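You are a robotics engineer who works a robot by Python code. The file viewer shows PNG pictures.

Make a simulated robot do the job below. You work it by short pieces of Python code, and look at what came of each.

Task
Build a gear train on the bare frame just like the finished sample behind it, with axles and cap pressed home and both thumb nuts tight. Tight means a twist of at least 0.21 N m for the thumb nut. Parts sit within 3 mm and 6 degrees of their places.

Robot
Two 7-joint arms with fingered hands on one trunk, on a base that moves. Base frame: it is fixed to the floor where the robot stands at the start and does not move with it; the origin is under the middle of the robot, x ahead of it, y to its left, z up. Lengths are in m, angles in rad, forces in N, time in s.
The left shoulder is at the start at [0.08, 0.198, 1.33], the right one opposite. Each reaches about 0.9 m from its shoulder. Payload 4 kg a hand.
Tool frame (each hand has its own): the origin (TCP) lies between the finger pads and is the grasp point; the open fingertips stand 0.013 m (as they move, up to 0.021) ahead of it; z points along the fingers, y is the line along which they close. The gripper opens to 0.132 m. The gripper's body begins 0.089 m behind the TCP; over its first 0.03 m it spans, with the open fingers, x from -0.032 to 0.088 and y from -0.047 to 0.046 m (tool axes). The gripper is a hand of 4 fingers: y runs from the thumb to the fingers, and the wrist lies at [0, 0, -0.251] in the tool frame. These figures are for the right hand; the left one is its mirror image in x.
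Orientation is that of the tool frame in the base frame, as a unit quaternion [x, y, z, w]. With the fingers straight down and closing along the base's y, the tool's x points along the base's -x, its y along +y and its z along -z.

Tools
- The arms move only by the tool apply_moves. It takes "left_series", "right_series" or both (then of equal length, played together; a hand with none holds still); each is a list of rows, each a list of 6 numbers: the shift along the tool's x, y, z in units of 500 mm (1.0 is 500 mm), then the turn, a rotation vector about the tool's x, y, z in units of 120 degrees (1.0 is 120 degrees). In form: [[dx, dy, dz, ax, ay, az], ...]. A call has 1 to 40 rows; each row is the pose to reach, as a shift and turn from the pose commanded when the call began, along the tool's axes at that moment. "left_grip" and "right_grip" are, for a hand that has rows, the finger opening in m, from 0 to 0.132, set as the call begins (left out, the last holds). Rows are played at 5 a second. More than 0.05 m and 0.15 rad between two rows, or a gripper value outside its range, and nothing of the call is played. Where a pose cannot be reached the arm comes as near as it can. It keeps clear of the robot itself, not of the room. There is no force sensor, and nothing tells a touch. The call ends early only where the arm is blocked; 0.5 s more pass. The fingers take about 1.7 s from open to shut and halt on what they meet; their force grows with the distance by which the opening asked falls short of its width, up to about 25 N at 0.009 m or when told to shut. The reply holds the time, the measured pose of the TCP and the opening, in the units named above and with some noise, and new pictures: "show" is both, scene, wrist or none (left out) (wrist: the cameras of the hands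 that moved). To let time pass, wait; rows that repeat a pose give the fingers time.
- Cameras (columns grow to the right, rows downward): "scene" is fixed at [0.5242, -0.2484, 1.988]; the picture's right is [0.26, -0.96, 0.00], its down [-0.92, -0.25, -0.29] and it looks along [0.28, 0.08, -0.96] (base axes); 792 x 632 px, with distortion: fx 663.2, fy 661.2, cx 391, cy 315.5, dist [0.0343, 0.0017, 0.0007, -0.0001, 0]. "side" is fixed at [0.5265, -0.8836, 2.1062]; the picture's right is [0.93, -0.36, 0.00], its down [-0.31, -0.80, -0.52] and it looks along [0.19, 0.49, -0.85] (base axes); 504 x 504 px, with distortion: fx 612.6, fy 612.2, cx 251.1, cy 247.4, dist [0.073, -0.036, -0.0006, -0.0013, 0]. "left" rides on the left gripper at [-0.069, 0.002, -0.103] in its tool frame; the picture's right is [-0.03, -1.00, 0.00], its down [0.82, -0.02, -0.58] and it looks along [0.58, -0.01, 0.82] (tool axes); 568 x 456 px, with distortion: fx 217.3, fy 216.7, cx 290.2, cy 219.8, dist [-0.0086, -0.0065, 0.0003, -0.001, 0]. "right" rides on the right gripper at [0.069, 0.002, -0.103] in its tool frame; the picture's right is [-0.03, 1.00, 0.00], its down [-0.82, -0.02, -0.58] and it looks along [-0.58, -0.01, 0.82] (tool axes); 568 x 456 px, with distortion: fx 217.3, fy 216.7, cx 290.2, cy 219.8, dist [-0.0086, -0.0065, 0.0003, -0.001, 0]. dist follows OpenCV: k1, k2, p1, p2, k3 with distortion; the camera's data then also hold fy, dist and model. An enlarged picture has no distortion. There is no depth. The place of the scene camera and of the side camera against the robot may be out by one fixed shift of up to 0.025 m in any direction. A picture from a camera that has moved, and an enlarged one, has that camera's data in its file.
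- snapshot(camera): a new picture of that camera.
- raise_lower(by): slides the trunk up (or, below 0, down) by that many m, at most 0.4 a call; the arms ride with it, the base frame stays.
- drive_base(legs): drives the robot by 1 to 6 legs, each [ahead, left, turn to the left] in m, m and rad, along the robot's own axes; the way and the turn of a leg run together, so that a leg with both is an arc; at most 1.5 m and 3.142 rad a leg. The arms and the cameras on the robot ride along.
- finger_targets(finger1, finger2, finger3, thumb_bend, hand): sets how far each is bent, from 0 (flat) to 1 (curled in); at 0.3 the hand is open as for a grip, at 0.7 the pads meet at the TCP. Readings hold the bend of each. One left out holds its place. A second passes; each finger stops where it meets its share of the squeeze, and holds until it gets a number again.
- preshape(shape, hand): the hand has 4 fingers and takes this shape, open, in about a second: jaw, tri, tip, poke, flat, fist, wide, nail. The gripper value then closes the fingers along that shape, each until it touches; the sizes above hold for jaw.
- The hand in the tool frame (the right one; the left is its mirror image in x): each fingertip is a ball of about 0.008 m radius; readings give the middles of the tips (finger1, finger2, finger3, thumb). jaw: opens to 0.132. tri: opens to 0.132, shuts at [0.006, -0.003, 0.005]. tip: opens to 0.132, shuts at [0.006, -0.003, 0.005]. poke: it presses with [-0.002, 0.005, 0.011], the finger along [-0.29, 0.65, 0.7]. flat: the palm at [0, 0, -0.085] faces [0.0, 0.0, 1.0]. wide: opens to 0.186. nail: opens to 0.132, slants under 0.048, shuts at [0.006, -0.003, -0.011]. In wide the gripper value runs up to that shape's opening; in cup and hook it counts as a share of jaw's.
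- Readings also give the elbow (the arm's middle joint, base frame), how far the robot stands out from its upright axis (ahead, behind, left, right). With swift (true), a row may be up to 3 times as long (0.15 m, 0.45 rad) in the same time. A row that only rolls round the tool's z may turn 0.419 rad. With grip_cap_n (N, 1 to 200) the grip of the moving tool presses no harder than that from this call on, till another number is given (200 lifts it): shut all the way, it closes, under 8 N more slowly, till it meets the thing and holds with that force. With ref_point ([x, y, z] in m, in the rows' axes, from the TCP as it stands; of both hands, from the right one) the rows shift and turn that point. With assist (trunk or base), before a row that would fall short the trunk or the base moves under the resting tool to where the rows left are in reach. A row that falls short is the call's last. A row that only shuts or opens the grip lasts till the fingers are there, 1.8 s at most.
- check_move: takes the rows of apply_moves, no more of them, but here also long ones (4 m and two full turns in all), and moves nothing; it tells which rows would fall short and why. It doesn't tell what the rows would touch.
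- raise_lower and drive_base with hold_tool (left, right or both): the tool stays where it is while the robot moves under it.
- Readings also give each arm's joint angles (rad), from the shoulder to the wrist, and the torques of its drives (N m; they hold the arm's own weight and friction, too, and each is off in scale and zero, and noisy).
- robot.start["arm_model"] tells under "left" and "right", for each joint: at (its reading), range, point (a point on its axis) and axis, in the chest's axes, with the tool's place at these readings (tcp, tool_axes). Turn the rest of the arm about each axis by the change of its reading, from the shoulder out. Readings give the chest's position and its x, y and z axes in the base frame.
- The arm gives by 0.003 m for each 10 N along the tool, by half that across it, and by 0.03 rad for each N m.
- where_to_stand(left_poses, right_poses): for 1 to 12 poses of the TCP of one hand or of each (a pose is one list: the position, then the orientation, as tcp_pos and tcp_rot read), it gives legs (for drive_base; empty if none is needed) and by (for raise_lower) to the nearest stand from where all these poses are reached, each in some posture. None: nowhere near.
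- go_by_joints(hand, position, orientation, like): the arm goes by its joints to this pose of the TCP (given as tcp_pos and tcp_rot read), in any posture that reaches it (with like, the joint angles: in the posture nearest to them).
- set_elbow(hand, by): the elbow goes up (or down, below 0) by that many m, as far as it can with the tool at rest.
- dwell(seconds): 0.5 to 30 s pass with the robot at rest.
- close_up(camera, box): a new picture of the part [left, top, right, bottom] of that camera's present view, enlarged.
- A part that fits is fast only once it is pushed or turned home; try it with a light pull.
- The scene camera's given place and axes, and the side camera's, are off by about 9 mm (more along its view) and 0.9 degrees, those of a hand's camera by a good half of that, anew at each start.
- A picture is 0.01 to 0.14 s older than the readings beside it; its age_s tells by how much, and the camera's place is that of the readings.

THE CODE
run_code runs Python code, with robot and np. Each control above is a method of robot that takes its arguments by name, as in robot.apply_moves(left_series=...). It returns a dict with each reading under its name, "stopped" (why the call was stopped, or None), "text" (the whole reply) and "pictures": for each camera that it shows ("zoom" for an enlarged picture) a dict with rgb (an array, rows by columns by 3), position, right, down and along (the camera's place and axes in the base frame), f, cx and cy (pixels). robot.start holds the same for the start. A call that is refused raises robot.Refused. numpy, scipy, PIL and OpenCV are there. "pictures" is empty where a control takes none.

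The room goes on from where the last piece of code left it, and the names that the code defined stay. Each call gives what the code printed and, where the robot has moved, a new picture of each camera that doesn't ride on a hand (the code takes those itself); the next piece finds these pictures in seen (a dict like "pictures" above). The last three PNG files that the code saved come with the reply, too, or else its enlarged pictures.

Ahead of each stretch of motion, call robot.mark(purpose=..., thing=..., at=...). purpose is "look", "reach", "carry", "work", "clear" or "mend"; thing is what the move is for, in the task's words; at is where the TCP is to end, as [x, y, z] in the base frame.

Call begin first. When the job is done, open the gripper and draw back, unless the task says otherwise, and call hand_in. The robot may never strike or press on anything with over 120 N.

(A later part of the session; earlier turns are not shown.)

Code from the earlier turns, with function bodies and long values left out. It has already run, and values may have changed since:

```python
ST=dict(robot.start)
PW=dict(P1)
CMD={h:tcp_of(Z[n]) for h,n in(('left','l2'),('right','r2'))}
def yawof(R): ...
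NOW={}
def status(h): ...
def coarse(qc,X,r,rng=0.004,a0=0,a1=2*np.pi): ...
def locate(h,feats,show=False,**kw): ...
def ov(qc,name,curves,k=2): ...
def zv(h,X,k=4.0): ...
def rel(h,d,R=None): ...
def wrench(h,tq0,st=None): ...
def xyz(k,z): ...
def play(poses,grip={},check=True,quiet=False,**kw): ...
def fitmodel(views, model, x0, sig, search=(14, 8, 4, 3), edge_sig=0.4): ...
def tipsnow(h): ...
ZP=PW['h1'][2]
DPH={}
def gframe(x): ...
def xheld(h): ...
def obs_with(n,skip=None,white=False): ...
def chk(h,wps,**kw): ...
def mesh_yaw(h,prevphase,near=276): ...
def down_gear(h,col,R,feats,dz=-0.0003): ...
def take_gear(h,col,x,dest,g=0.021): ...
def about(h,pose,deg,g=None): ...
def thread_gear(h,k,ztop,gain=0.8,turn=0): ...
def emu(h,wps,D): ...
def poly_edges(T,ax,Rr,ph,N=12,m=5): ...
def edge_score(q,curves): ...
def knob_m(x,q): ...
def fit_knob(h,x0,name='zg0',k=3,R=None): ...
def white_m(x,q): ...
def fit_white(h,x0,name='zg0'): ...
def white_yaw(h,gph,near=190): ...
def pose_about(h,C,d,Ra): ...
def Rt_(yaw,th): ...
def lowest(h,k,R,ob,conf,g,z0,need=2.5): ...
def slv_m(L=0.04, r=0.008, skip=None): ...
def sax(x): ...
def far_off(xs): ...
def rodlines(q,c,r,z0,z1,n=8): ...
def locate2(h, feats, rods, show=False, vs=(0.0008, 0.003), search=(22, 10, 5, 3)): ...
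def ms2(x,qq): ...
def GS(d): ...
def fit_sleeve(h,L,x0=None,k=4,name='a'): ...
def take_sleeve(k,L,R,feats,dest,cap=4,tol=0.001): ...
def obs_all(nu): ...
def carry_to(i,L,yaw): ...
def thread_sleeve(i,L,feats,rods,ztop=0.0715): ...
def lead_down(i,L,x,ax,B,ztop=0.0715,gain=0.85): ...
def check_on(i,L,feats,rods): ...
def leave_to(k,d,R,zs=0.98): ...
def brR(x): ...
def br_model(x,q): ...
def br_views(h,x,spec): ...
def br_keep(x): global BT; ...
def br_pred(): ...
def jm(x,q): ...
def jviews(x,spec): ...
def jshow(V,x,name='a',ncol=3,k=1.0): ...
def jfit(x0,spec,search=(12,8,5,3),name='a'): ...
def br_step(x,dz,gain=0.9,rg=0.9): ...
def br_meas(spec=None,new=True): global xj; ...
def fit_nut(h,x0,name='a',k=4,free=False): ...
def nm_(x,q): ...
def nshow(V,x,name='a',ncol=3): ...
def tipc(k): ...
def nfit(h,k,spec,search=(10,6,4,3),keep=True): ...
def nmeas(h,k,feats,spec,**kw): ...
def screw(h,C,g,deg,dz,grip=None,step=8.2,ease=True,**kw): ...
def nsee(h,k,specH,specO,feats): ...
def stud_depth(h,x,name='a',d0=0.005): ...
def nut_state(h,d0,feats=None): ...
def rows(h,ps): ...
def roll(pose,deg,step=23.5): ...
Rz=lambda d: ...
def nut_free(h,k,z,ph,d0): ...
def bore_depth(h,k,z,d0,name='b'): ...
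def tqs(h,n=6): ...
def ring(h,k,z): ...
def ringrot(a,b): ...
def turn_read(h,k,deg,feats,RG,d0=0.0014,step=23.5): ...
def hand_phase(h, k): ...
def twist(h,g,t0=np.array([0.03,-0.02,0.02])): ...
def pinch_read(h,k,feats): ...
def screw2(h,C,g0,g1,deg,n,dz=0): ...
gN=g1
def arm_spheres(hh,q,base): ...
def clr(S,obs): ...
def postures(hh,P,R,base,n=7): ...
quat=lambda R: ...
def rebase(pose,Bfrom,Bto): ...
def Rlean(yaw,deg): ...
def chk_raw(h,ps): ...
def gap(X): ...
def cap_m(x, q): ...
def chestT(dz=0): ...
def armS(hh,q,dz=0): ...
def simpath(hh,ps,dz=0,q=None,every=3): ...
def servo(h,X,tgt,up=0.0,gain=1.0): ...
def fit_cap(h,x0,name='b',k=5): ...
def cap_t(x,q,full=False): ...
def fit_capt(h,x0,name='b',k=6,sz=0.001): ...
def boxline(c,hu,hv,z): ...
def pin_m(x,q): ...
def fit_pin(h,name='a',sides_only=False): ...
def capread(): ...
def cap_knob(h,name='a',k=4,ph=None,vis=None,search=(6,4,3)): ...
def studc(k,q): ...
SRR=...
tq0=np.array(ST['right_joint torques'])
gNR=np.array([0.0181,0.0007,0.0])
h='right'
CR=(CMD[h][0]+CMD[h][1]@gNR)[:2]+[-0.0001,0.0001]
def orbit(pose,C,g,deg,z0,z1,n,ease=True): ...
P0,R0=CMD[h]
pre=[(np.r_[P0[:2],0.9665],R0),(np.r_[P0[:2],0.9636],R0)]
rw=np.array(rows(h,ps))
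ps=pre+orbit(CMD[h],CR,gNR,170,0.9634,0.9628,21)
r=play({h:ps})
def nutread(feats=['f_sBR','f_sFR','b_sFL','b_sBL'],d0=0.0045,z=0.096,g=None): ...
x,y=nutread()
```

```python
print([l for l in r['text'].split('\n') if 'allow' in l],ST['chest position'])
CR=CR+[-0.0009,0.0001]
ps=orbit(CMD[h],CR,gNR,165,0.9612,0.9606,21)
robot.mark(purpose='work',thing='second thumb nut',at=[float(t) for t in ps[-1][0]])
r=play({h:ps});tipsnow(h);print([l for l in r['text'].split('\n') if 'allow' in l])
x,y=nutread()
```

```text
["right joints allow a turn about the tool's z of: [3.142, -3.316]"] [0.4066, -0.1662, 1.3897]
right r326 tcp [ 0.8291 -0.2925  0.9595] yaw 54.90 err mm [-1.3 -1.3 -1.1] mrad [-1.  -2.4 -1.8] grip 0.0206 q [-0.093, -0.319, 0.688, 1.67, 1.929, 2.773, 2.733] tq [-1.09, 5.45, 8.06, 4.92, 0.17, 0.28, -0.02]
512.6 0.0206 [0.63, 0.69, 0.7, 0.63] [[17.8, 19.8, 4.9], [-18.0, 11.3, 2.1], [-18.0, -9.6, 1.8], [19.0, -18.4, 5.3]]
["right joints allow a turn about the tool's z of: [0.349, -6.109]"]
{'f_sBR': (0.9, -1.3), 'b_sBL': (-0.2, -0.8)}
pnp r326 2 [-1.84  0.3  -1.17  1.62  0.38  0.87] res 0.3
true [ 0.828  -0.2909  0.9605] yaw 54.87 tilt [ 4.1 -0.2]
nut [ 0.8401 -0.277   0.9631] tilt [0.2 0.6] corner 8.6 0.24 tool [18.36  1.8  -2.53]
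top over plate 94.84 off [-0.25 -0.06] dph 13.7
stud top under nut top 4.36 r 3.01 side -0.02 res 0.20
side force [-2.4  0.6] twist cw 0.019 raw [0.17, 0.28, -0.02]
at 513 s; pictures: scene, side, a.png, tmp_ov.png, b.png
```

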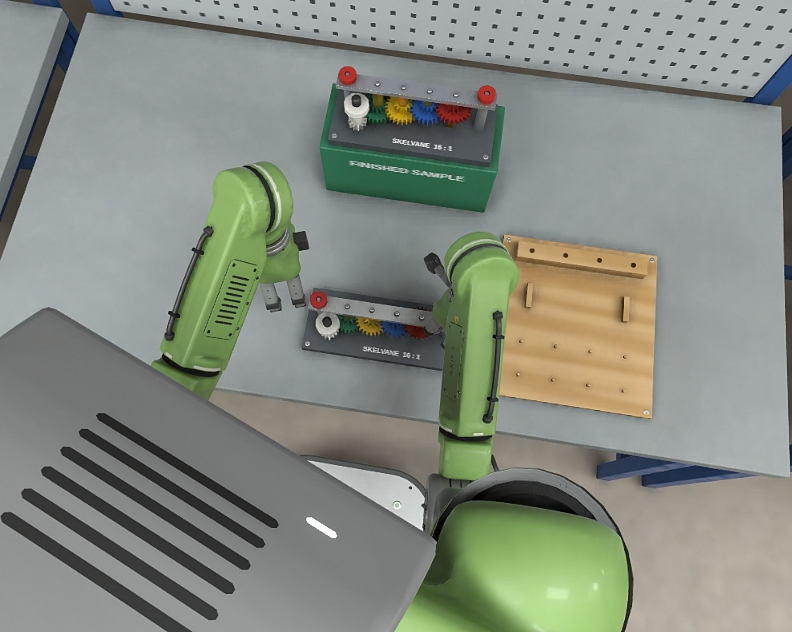

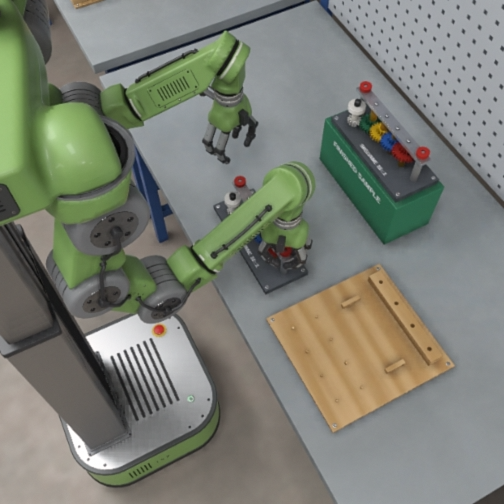

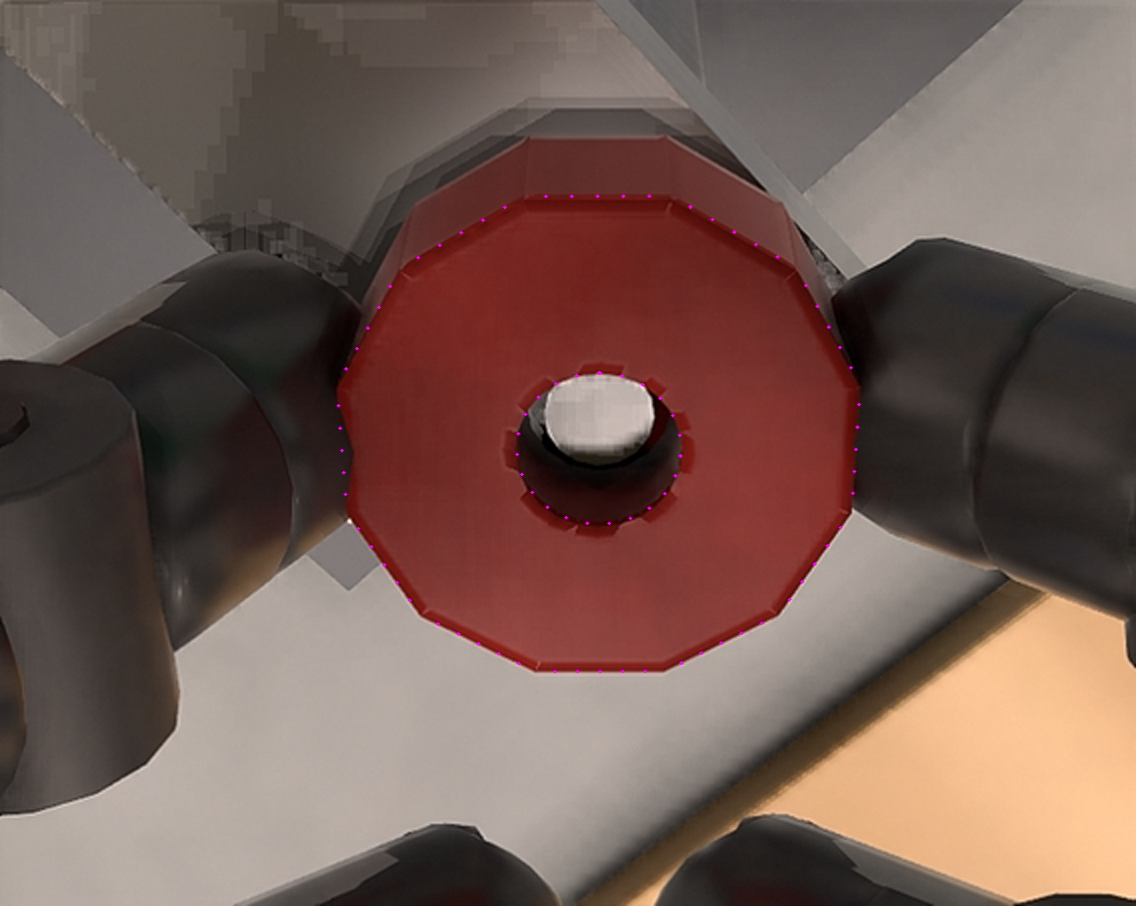

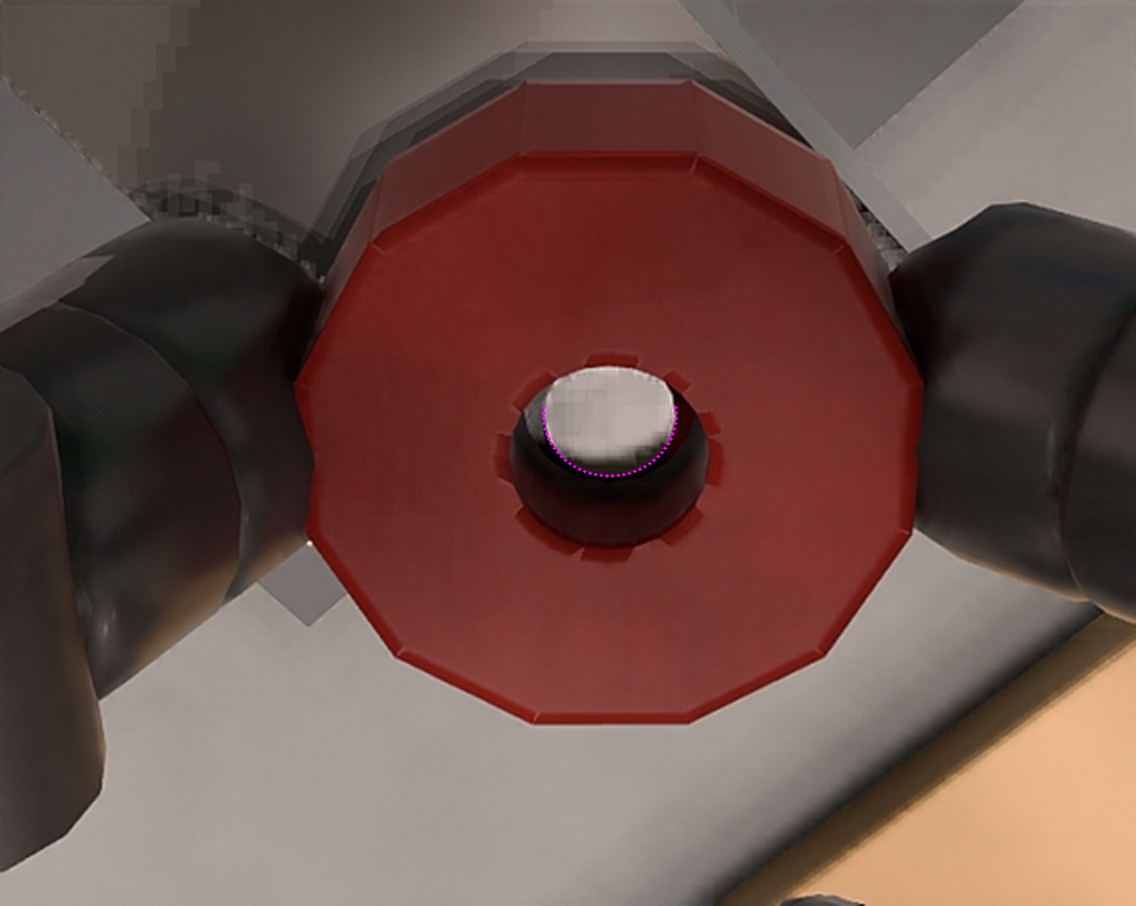

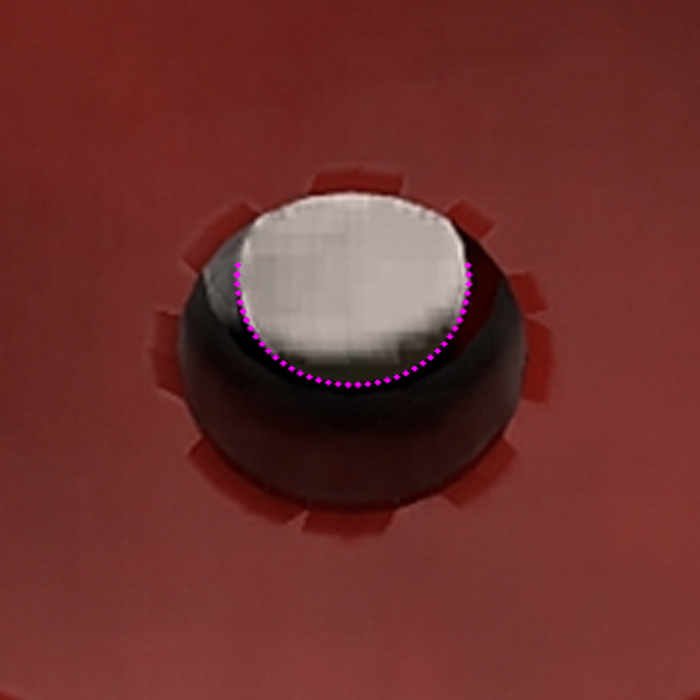

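```python
CR=np.array([0.8418,-0.2769]);P0,R0=CMD[h]
Pc_=np.r_[CR,0.9618]
ps=[(P0+[0,0,0.0006],R0),(P0+[0,0,0.0012],R0),((P0+Pc_)/2+[0,0,0.0006],R0),(Pc_,R0)]+roll((Pc_,R0),-338)
robot.mark(purpose='work',thing='second thumb nut',at=[float(t) for t in Pc_])
r=play({h:ps},{h:0.036});tipsnow(h);print([l for l in r['text'].split('\n') if 'allow' in l])
def nutfree(z=0.095,d0=0.0043,feats=['f_sBR','f_sFR','b_sFL','b_sBL']):
    locate('right',feats);best=None;q=zv('right',xyz('postR',ZP+z),4);X=coarse(q,xyz('postR',ZP+z),0.0043,0.002)
    for ph in np.radians([0,7.5,15,22.5]):
        x,e=fitmodel([q],knob_m,np.r_[X,0,0,ph,0.0141],np.array([0.002,0.002,0.002,0.01,0.01,0.1,0.00002]),search=(8,5,3,3))
        if best is None or e<best[1]:best=(x,e)
    x,e=best;ov(q,'a',[np.vstack(knob_m(x,q))]);print('top over plate %.2f'%((x[2]-ZP)*1000),'off',((x[:2]-PW['postR'][:2])*1000).round(2),'corner %.1f'%(np.degrees(x[5])%30),'res %.2f'%e,'tool',(NOW['right'][1].T@(x[:3]-NOW['right'][0])*1000).round(2))
    return x,stud_depth('right',x,'b',d0)
x,y=nutfree()
```

```text
right r327 tcp [ 0.8407 -0.2779  0.96  ] yaw 32.98 err mm [-1.1 -1.  -1.8] mrad [-5.5  5.1 -0.3] grip 0.0363 q [-0.131, -0.672, 1.45, 0.979, 2.361, 2.199, -2.695] tq [-0.36, 6.15, 11.56, 6.49, 0.01, -0.07, 0.02]
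517.8 0.0363 [0.59, 0.59, 0.59, 0.59] [[17.9, 25.5, 5.4], [-17.4, 26.6, 5.0], [-17.6, -26.6, 5.0], [19.1, -26.7, 4.8]]
["right joints allow a turn about the tool's z of: [6.109, -0.349]"]
{'f_sBR': (1.4, -1.3)}
pnp r327 1 [-1.21  0.2   0.26 -0.83 -2.88 -1.06] res 0.1
true [ 0.8395 -0.2768  0.9599] yaw 32.94 tilt [-7.3 -3.4]
top over plate 94.83 off [ 0.09 -0.23] corner 8.7 res 0.24 tool [ 0.53  0.77 -3.17]
stud top under nut top 4.28 r 3.00 side -0.02 res 0.04
at 518 s; pictures: scene, side, a.png, tmp_ov.png, b.png
```

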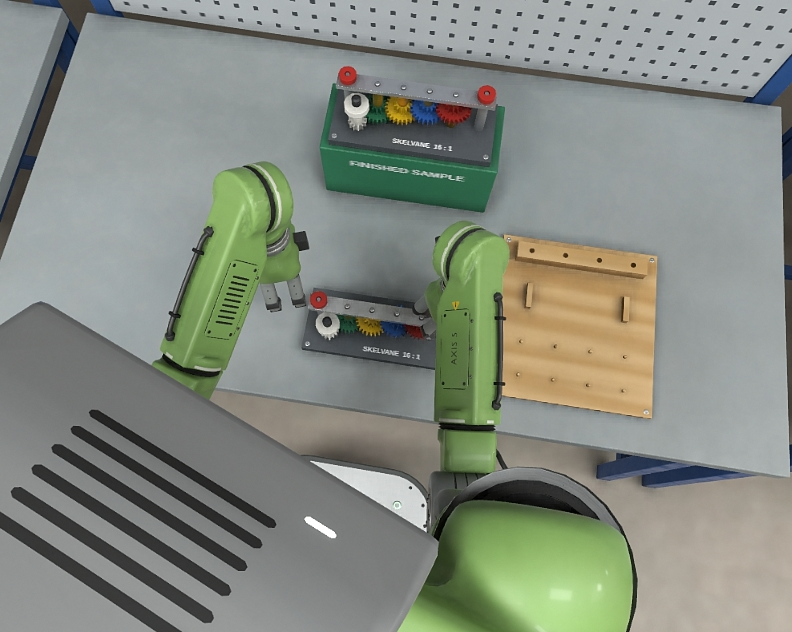

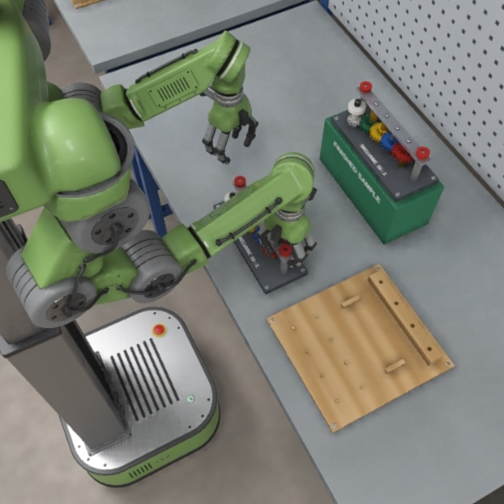

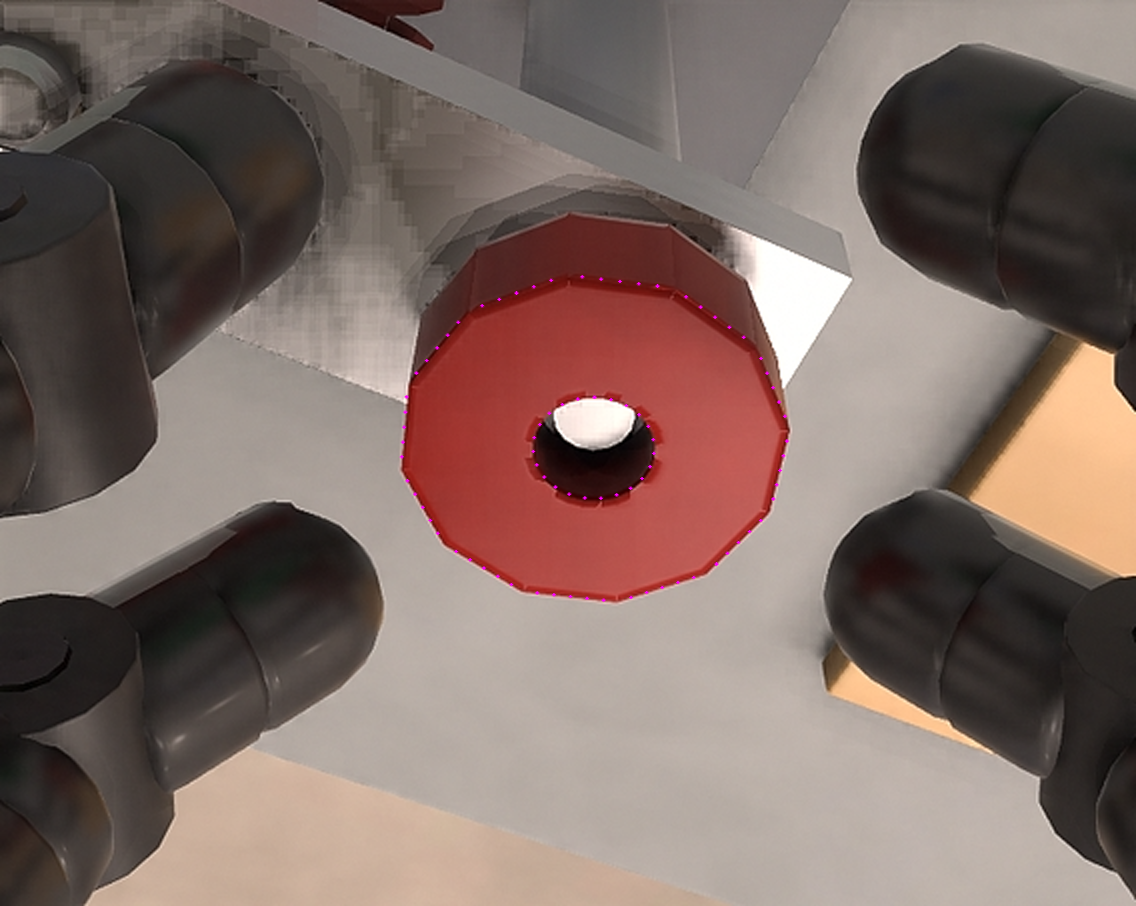

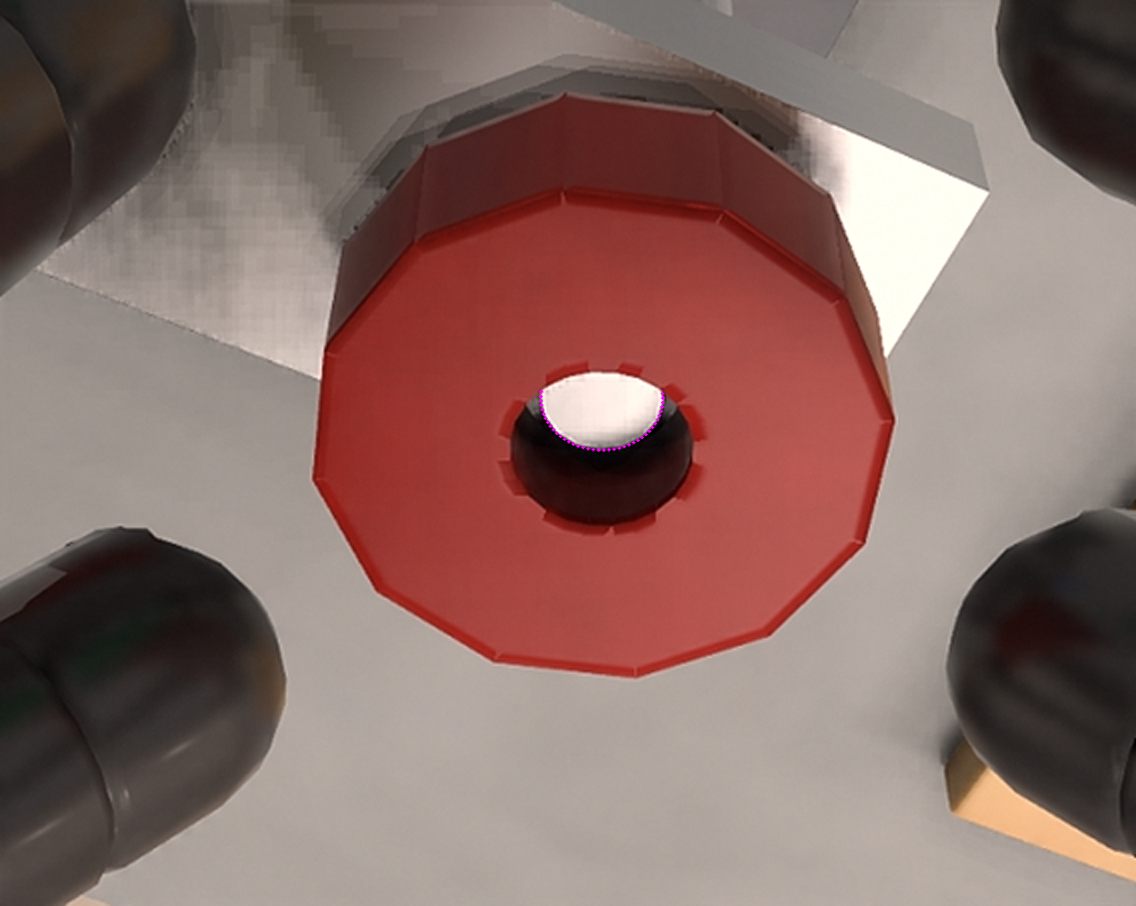

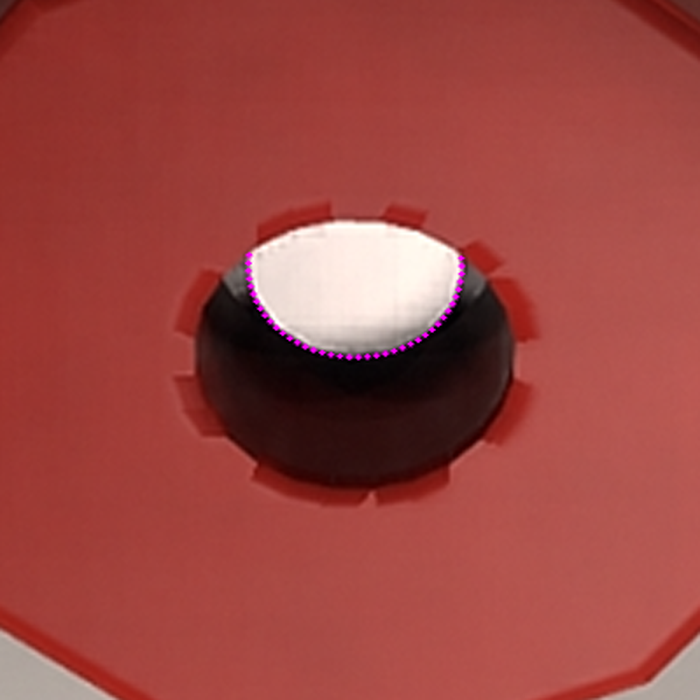

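```python
robot.mark(purpose='work',thing='second thumb nut',at=[float(CR[0]),float(CR[1]),0.9628])
p=(np.r_[CR,0.9628],CMD[h][1])
r=play({h:[p,p,p]},{h:0.0},grip_cap_n=5,quiet=True);tipsnow(h)
r=play({h:roll(CMD[h],338)});tipsnow(h);twist(h,np.zeros(3),np.array([-0.02,-0.05,0.0]))
x,y=nutfree(0.094,0.0032)
```

```text
518.9 0.0119 [0.66, 0.66, 0.66, 0.67] [[17.8, 15.5, 4.5], [-18.1, 15.4, 4.9], [-18.2, -14.3, 5.1], [18.5, -13.4, 5.2]]
right r329 tcp [ 0.8405 -0.2774  0.9626] yaw 54.92 err mm [-1.3 -0.5 -0.2] mrad [ 4.5  4.7 -1.5] grip 0.0 q [-0.126, -0.202, 0.524, 1.702, 1.962, 2.74, 2.796] tq [0.01, 7.79, 9.99, 6.62, -0.21, -0.35, -0.06]
522.8 0.0 [0.7, 0.7, 0.71, 0.7] [[17.7, 6.8, 4.9], [-18.1, 7.3, 5.5], [-17.9, -5.0, 4.9], [18.2, -4.7, 6.0]]
side force [ 1.1 -0.8] twist cw -0.060 raw [-0.21, -0.35, -0.06]
{'f_sBR': (1.2, -1.2), 'b_sFL': (0.7, -1.2), 'b_sBL': (1.4, -1.2)}
pnp r329 3 [-1.73 -0.23  0.5   0.45  1.31 -0.2 ] res 1.1
true [ 0.8392 -0.2765  0.9621] yaw 54.97 tilt [-3.7  4.3]
top over plate 93.99 off [-0.2 -0.5] corner 3.0 res 0.37 tool [-0.18  1.25 -0.21]
stud top under nut top 3.41 r 3.04 side 0.01 res 0.02
at 523 s; pictures: scene, side, a.png, tmp_ov.png, b.png
```

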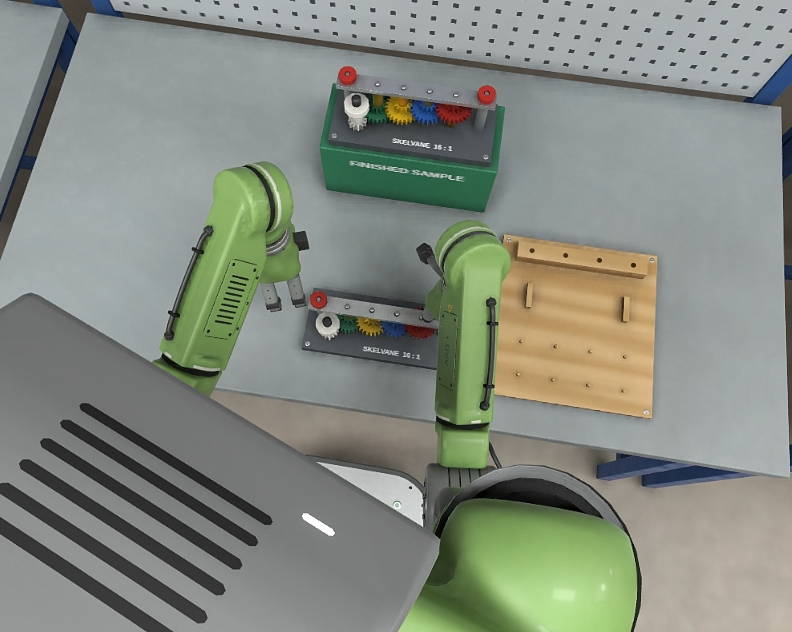

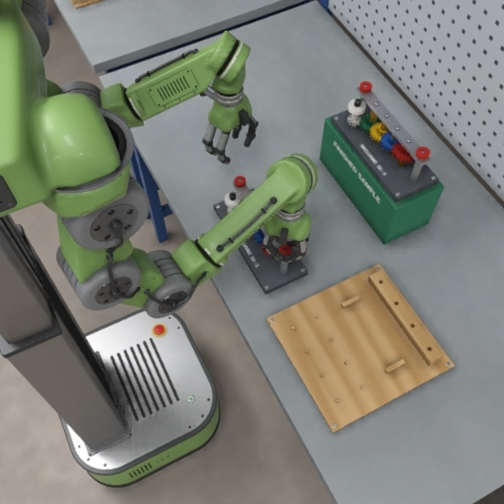

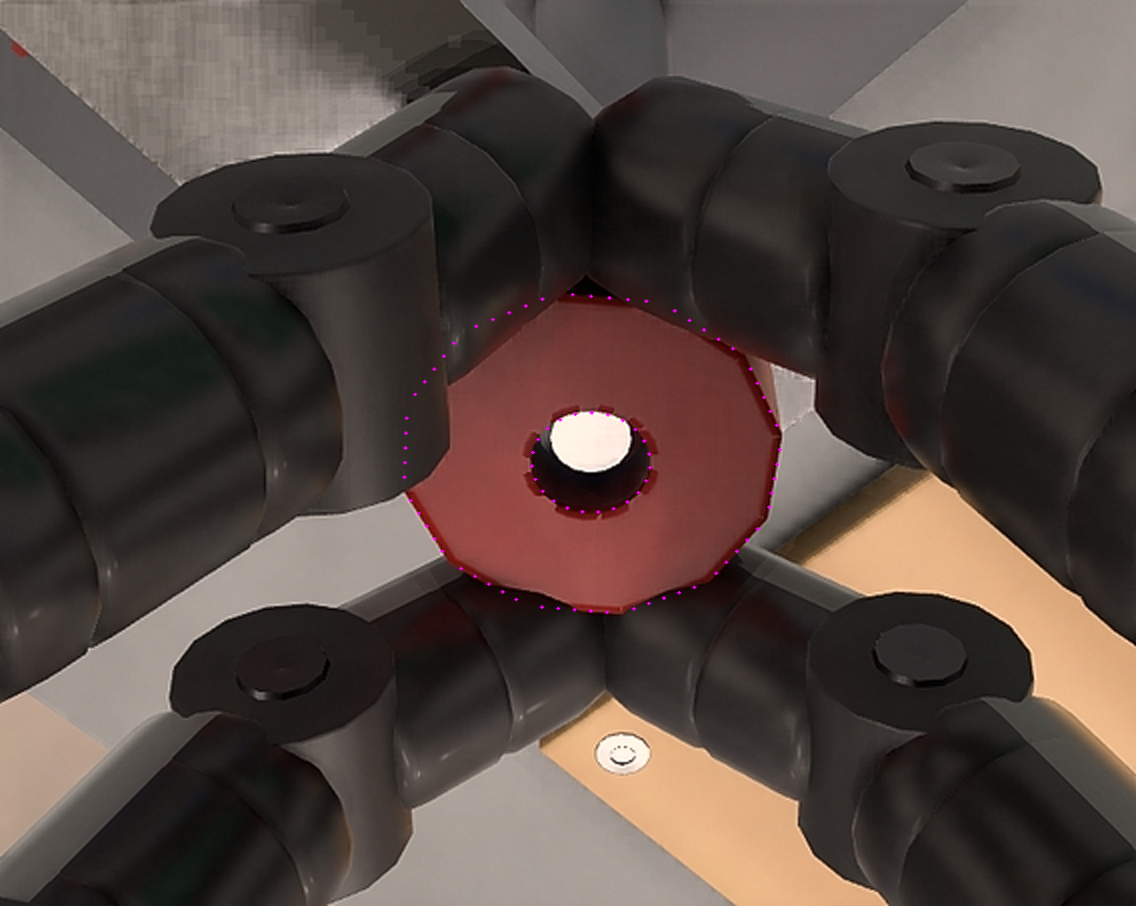

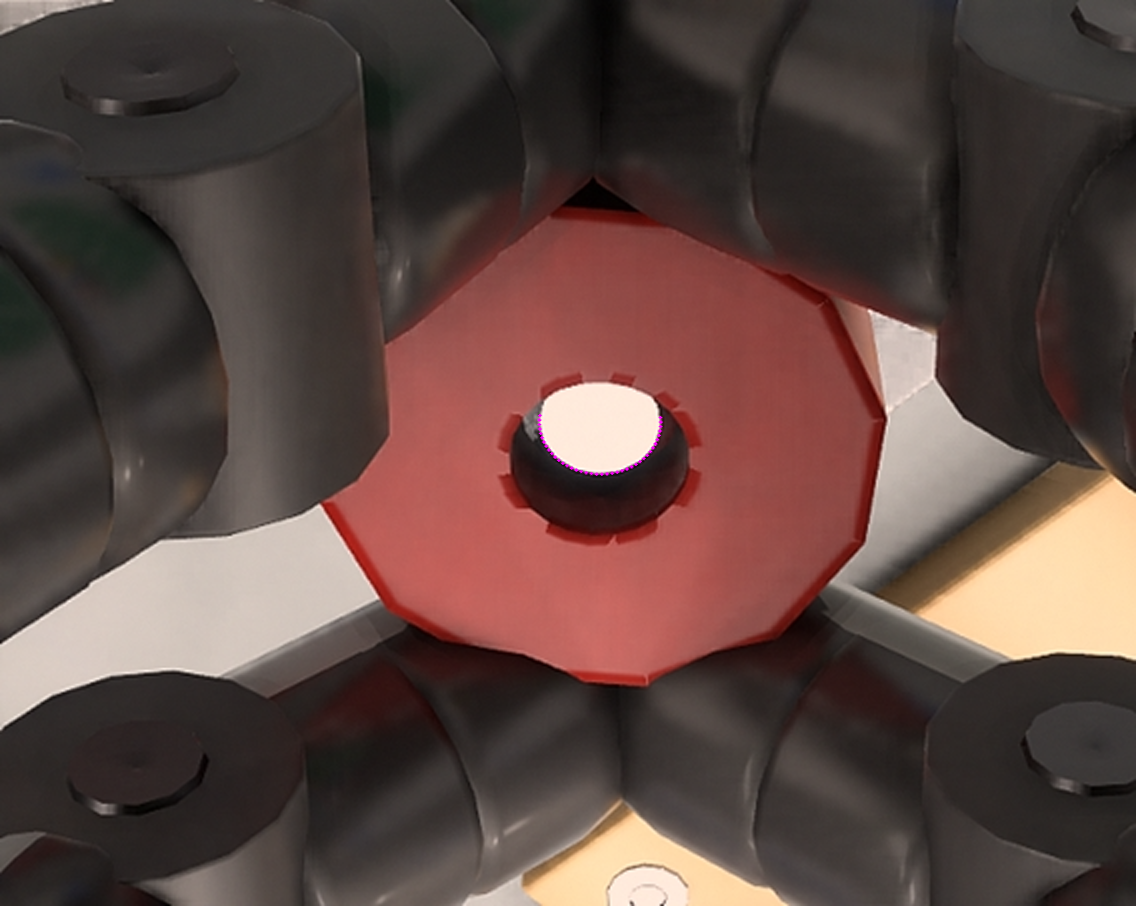

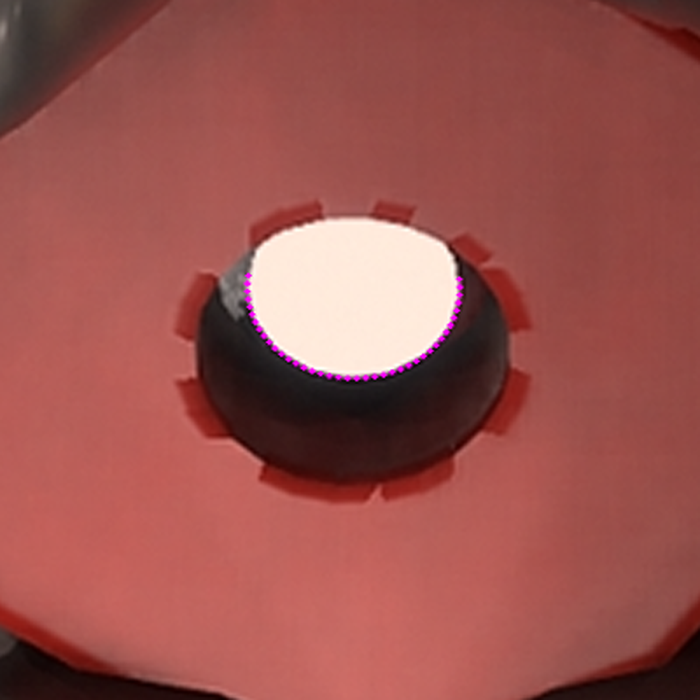

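```python
def windback(z,g=0.026):
    p=(np.r_[CR,z],CMD[h][1]);return play({h:[p]+roll(p,-338)},{h:g},quiet=True)
def stroke(deg=338):
    p=CMD[h];play({h:[p,p]},{h:0.0},grip_cap_n=5,quiet=True);tipsnow(h);r=play({h:roll(p,deg)},quiet=True);tipsnow(h);twist(h,np.zeros(3),np.array([-0.02,-0.05,0.0]));return r
robot.mark(purpose='work',thing='second thumb nut',at=[float(CR[0]),float(CR[1]),0.9622])
windback(0.9624);status(h);x,y=nutfree(0.0937,0.0031)
assert 0.0027<y[0]<0.0036
stroke();windback(0.9620);status(h);x,y=nutfree(0.0925,0.002)
```

```text
right r330 tcp [ 0.8409 -0.2781  0.9619] yaw 33.33 err mm [-0.9 -1.2 -0.5] mrad [-0.4  6.5  5.8] grip 0.0254 q [-0.129, -0.66, 1.414, 0.976, 2.391, 2.155, -2.672] tq [-1.18, 5.84, 11.38, 6.46, 0.03, -0.1, -0.03]
{'f_sBR': (1.2, -1.9)}
pnp r330 1 [-1.5  -0.06  0.17 -0.05 -3.35 -1.36] res 0.1
true [ 0.8399 -0.2765  0.9617] yaw 33.29 tilt [-8.4  2.5]
top over plate 94.78 off [ 0.2  -0.34] corner 3.5 res 0.27 tool [ 0.12  0.94 -1.34]
stud top under nut top 3.11 r 3.01 side -0.04 res 0.02
529.0 0.0004 [0.7, 0.71, 0.71, 0.71] [[18.0, 7.1, 4.9], [-18.1, 5.7, 3.8], [-18.5, -7.1, 4.5], [19.1, -7.1, 5.6]]
532.6 0.0 [0.72, 0.71, 0.72, 0.7] [[18.0, 2.8, 4.5], [-18.1, 5.7, 3.8], [-17.2, -3.6, 3.8], [18.7, -4.8, 4.3]]
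side force [-0.1 -1.3] twist cw 0.050 raw [-0.33, -0.27, 0.05]
right r333 tcp [ 0.8393 -0.2781  0.961 ] yaw 33.24 err mm [-2.5 -1.2 -1. ] mrad [-3.1  3.3  4.1] grip 0.0262 q [-0.131, -0.618, 1.318, 1.068, 2.351, 2.215, -2.709] tq [0.27, 6.27, 11.22, 6.44, -0.1, 0.02, 0.01]
{'f_sBR': (-0.3, -1.4)}
pnp r333 1 [-0.62 -0.58 -0.15  1.64 -1.47 -0.94] res 0.1
true [ 0.8395 -0.277   0.9607] yaw 33.23 tilt [-2.8 -0.7]
top over plate 92.52 off [-0.08 -0.46] corner 14.5 res 0.21 tool [ 0.41  0.67 -0.15]
stud top under nut top 1.99 r 3.01 side -0.01 res 0.02
at 537 s; pictures: scene, side, a.png, tmp_ov.png, b.png
```

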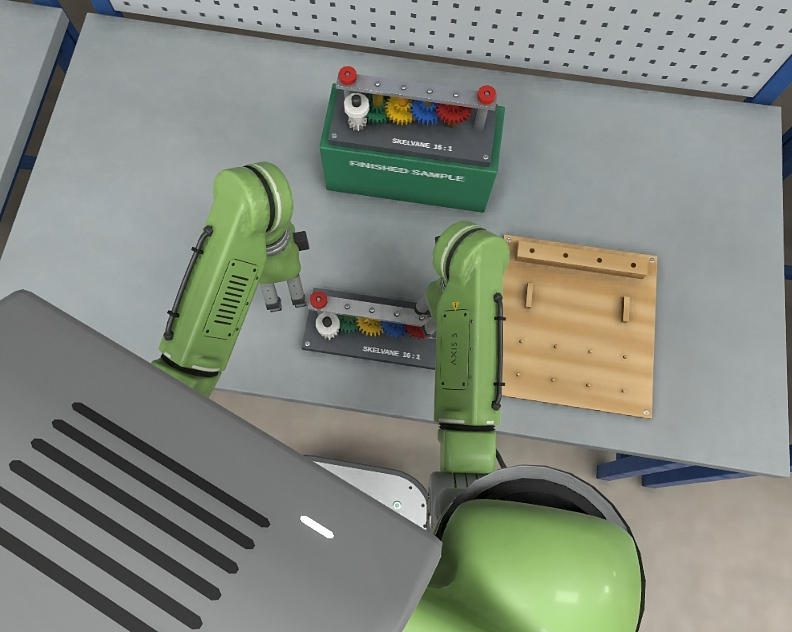

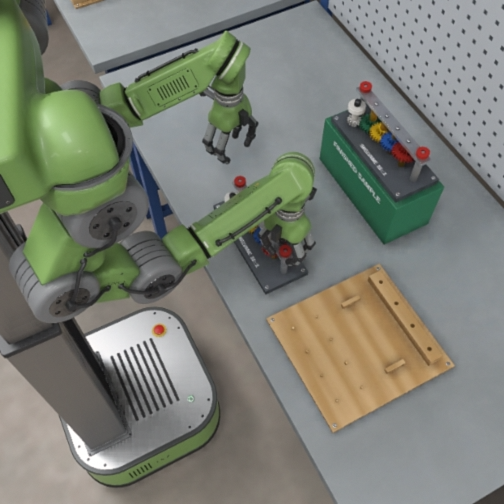

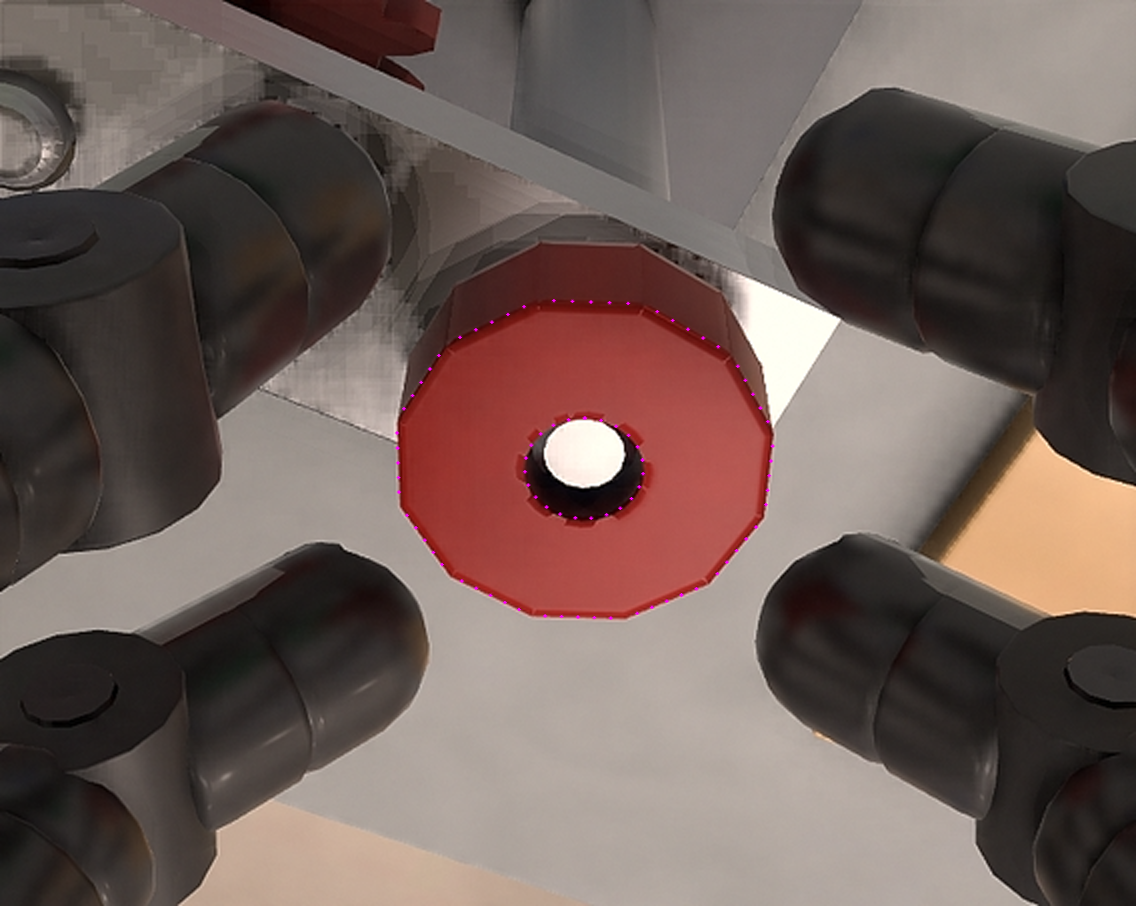

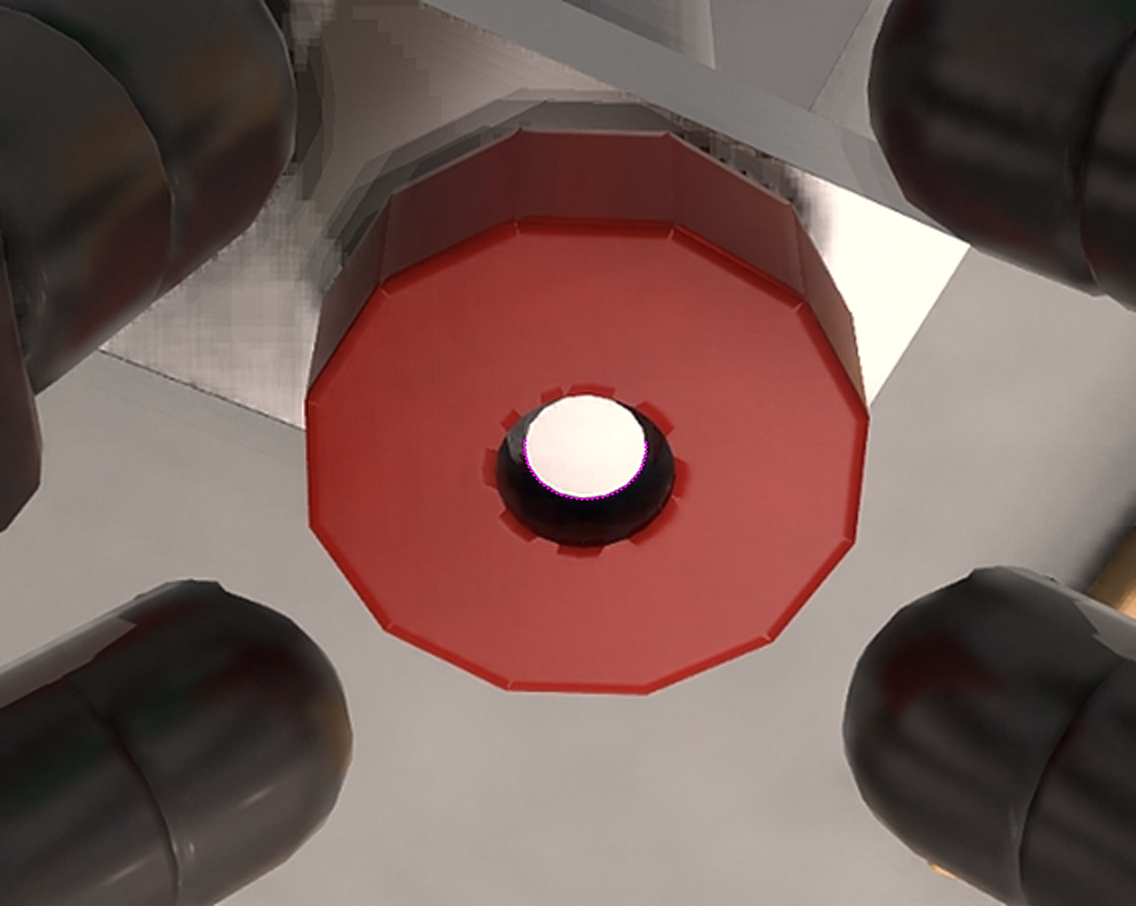

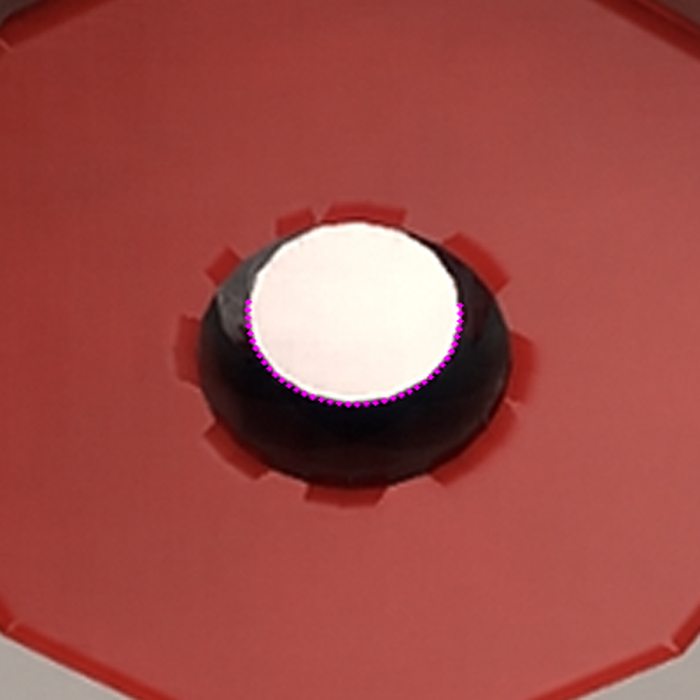

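```python
robot.mark(purpose='work',thing='second thumb nut',at=[float(CR[0]),float(CR[1]),0.9618])
CMDz=0.9616;p=(np.r_[CR,CMDz],CMD[h][1])
play({h:[p,p]},{h:0.0},grip_cap_n=5,quiet=True);tipsnow(h);r=play({h:roll(p,338)},quiet=True);tipsnow(h);twist(h,np.zeros(3),np.array([-0.02,-0.05,0.0]))
p=(np.r_[CR,0.9612],CMD[h][1]);r=play({h:[p]+roll(p,-205)},{h:0.026});x,y=nutfree(0.0914,0.0009)
```

```text
538.8 0.0034 [0.71, 0.71, 0.7, 0.68] [[18.1, 5.9, 4.2], [-18.2, 7.7, 3.7], [-18.4, -6.1, 5.4], [19.3, -9.4, 3.6]]
542.6 0.0 [0.72, 0.71, 0.72, 0.69] [[18.0, 1.5, 3.9], [-18.5, 6.2, 3.7], [-17.8, -3.2, 4.2], [19.0, -6.7, 4.5]]
side force [ 1.4 -0.3] twist cw 0.050 raw [-0.14, -0.21, 0.05]
right r336 tcp [ 0.8414 -0.277   0.9603] yaw 260.35 err mm [-0.4 -0.1 -0.9] mrad [0.2 1.1 6.2] grip 0.0269 q [-0.129, -0.401, 0.883, 1.433, 2.18, 2.47, -0.565] tq [-1.25, 6.29, 10.04, 6.12, -0.12, -0.01, -0.04]
{'f_sBR': (0.8, 0.0), 'f_sFR': (0.9, 0.1), 'b_sBL': (0.2, 0.0)}
pnp r336 3 [ 1.01  0.05 -0.28  0.67 -0.73 -1.02] res 0.5
true [ 0.8405 -0.277   0.9605] yaw 260.38 tilt [-0.  -0.7]
top over plate 92.13 off [0.   0.24] corner 27.0 res 0.24 tool [-0.31  0.23  0.08]
stud top under nut top 0.99 r 2.97 side -0.01 res 0.03
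at 546 s; pictures: scene, side, a.png, tmp_ov.png, b.png
```

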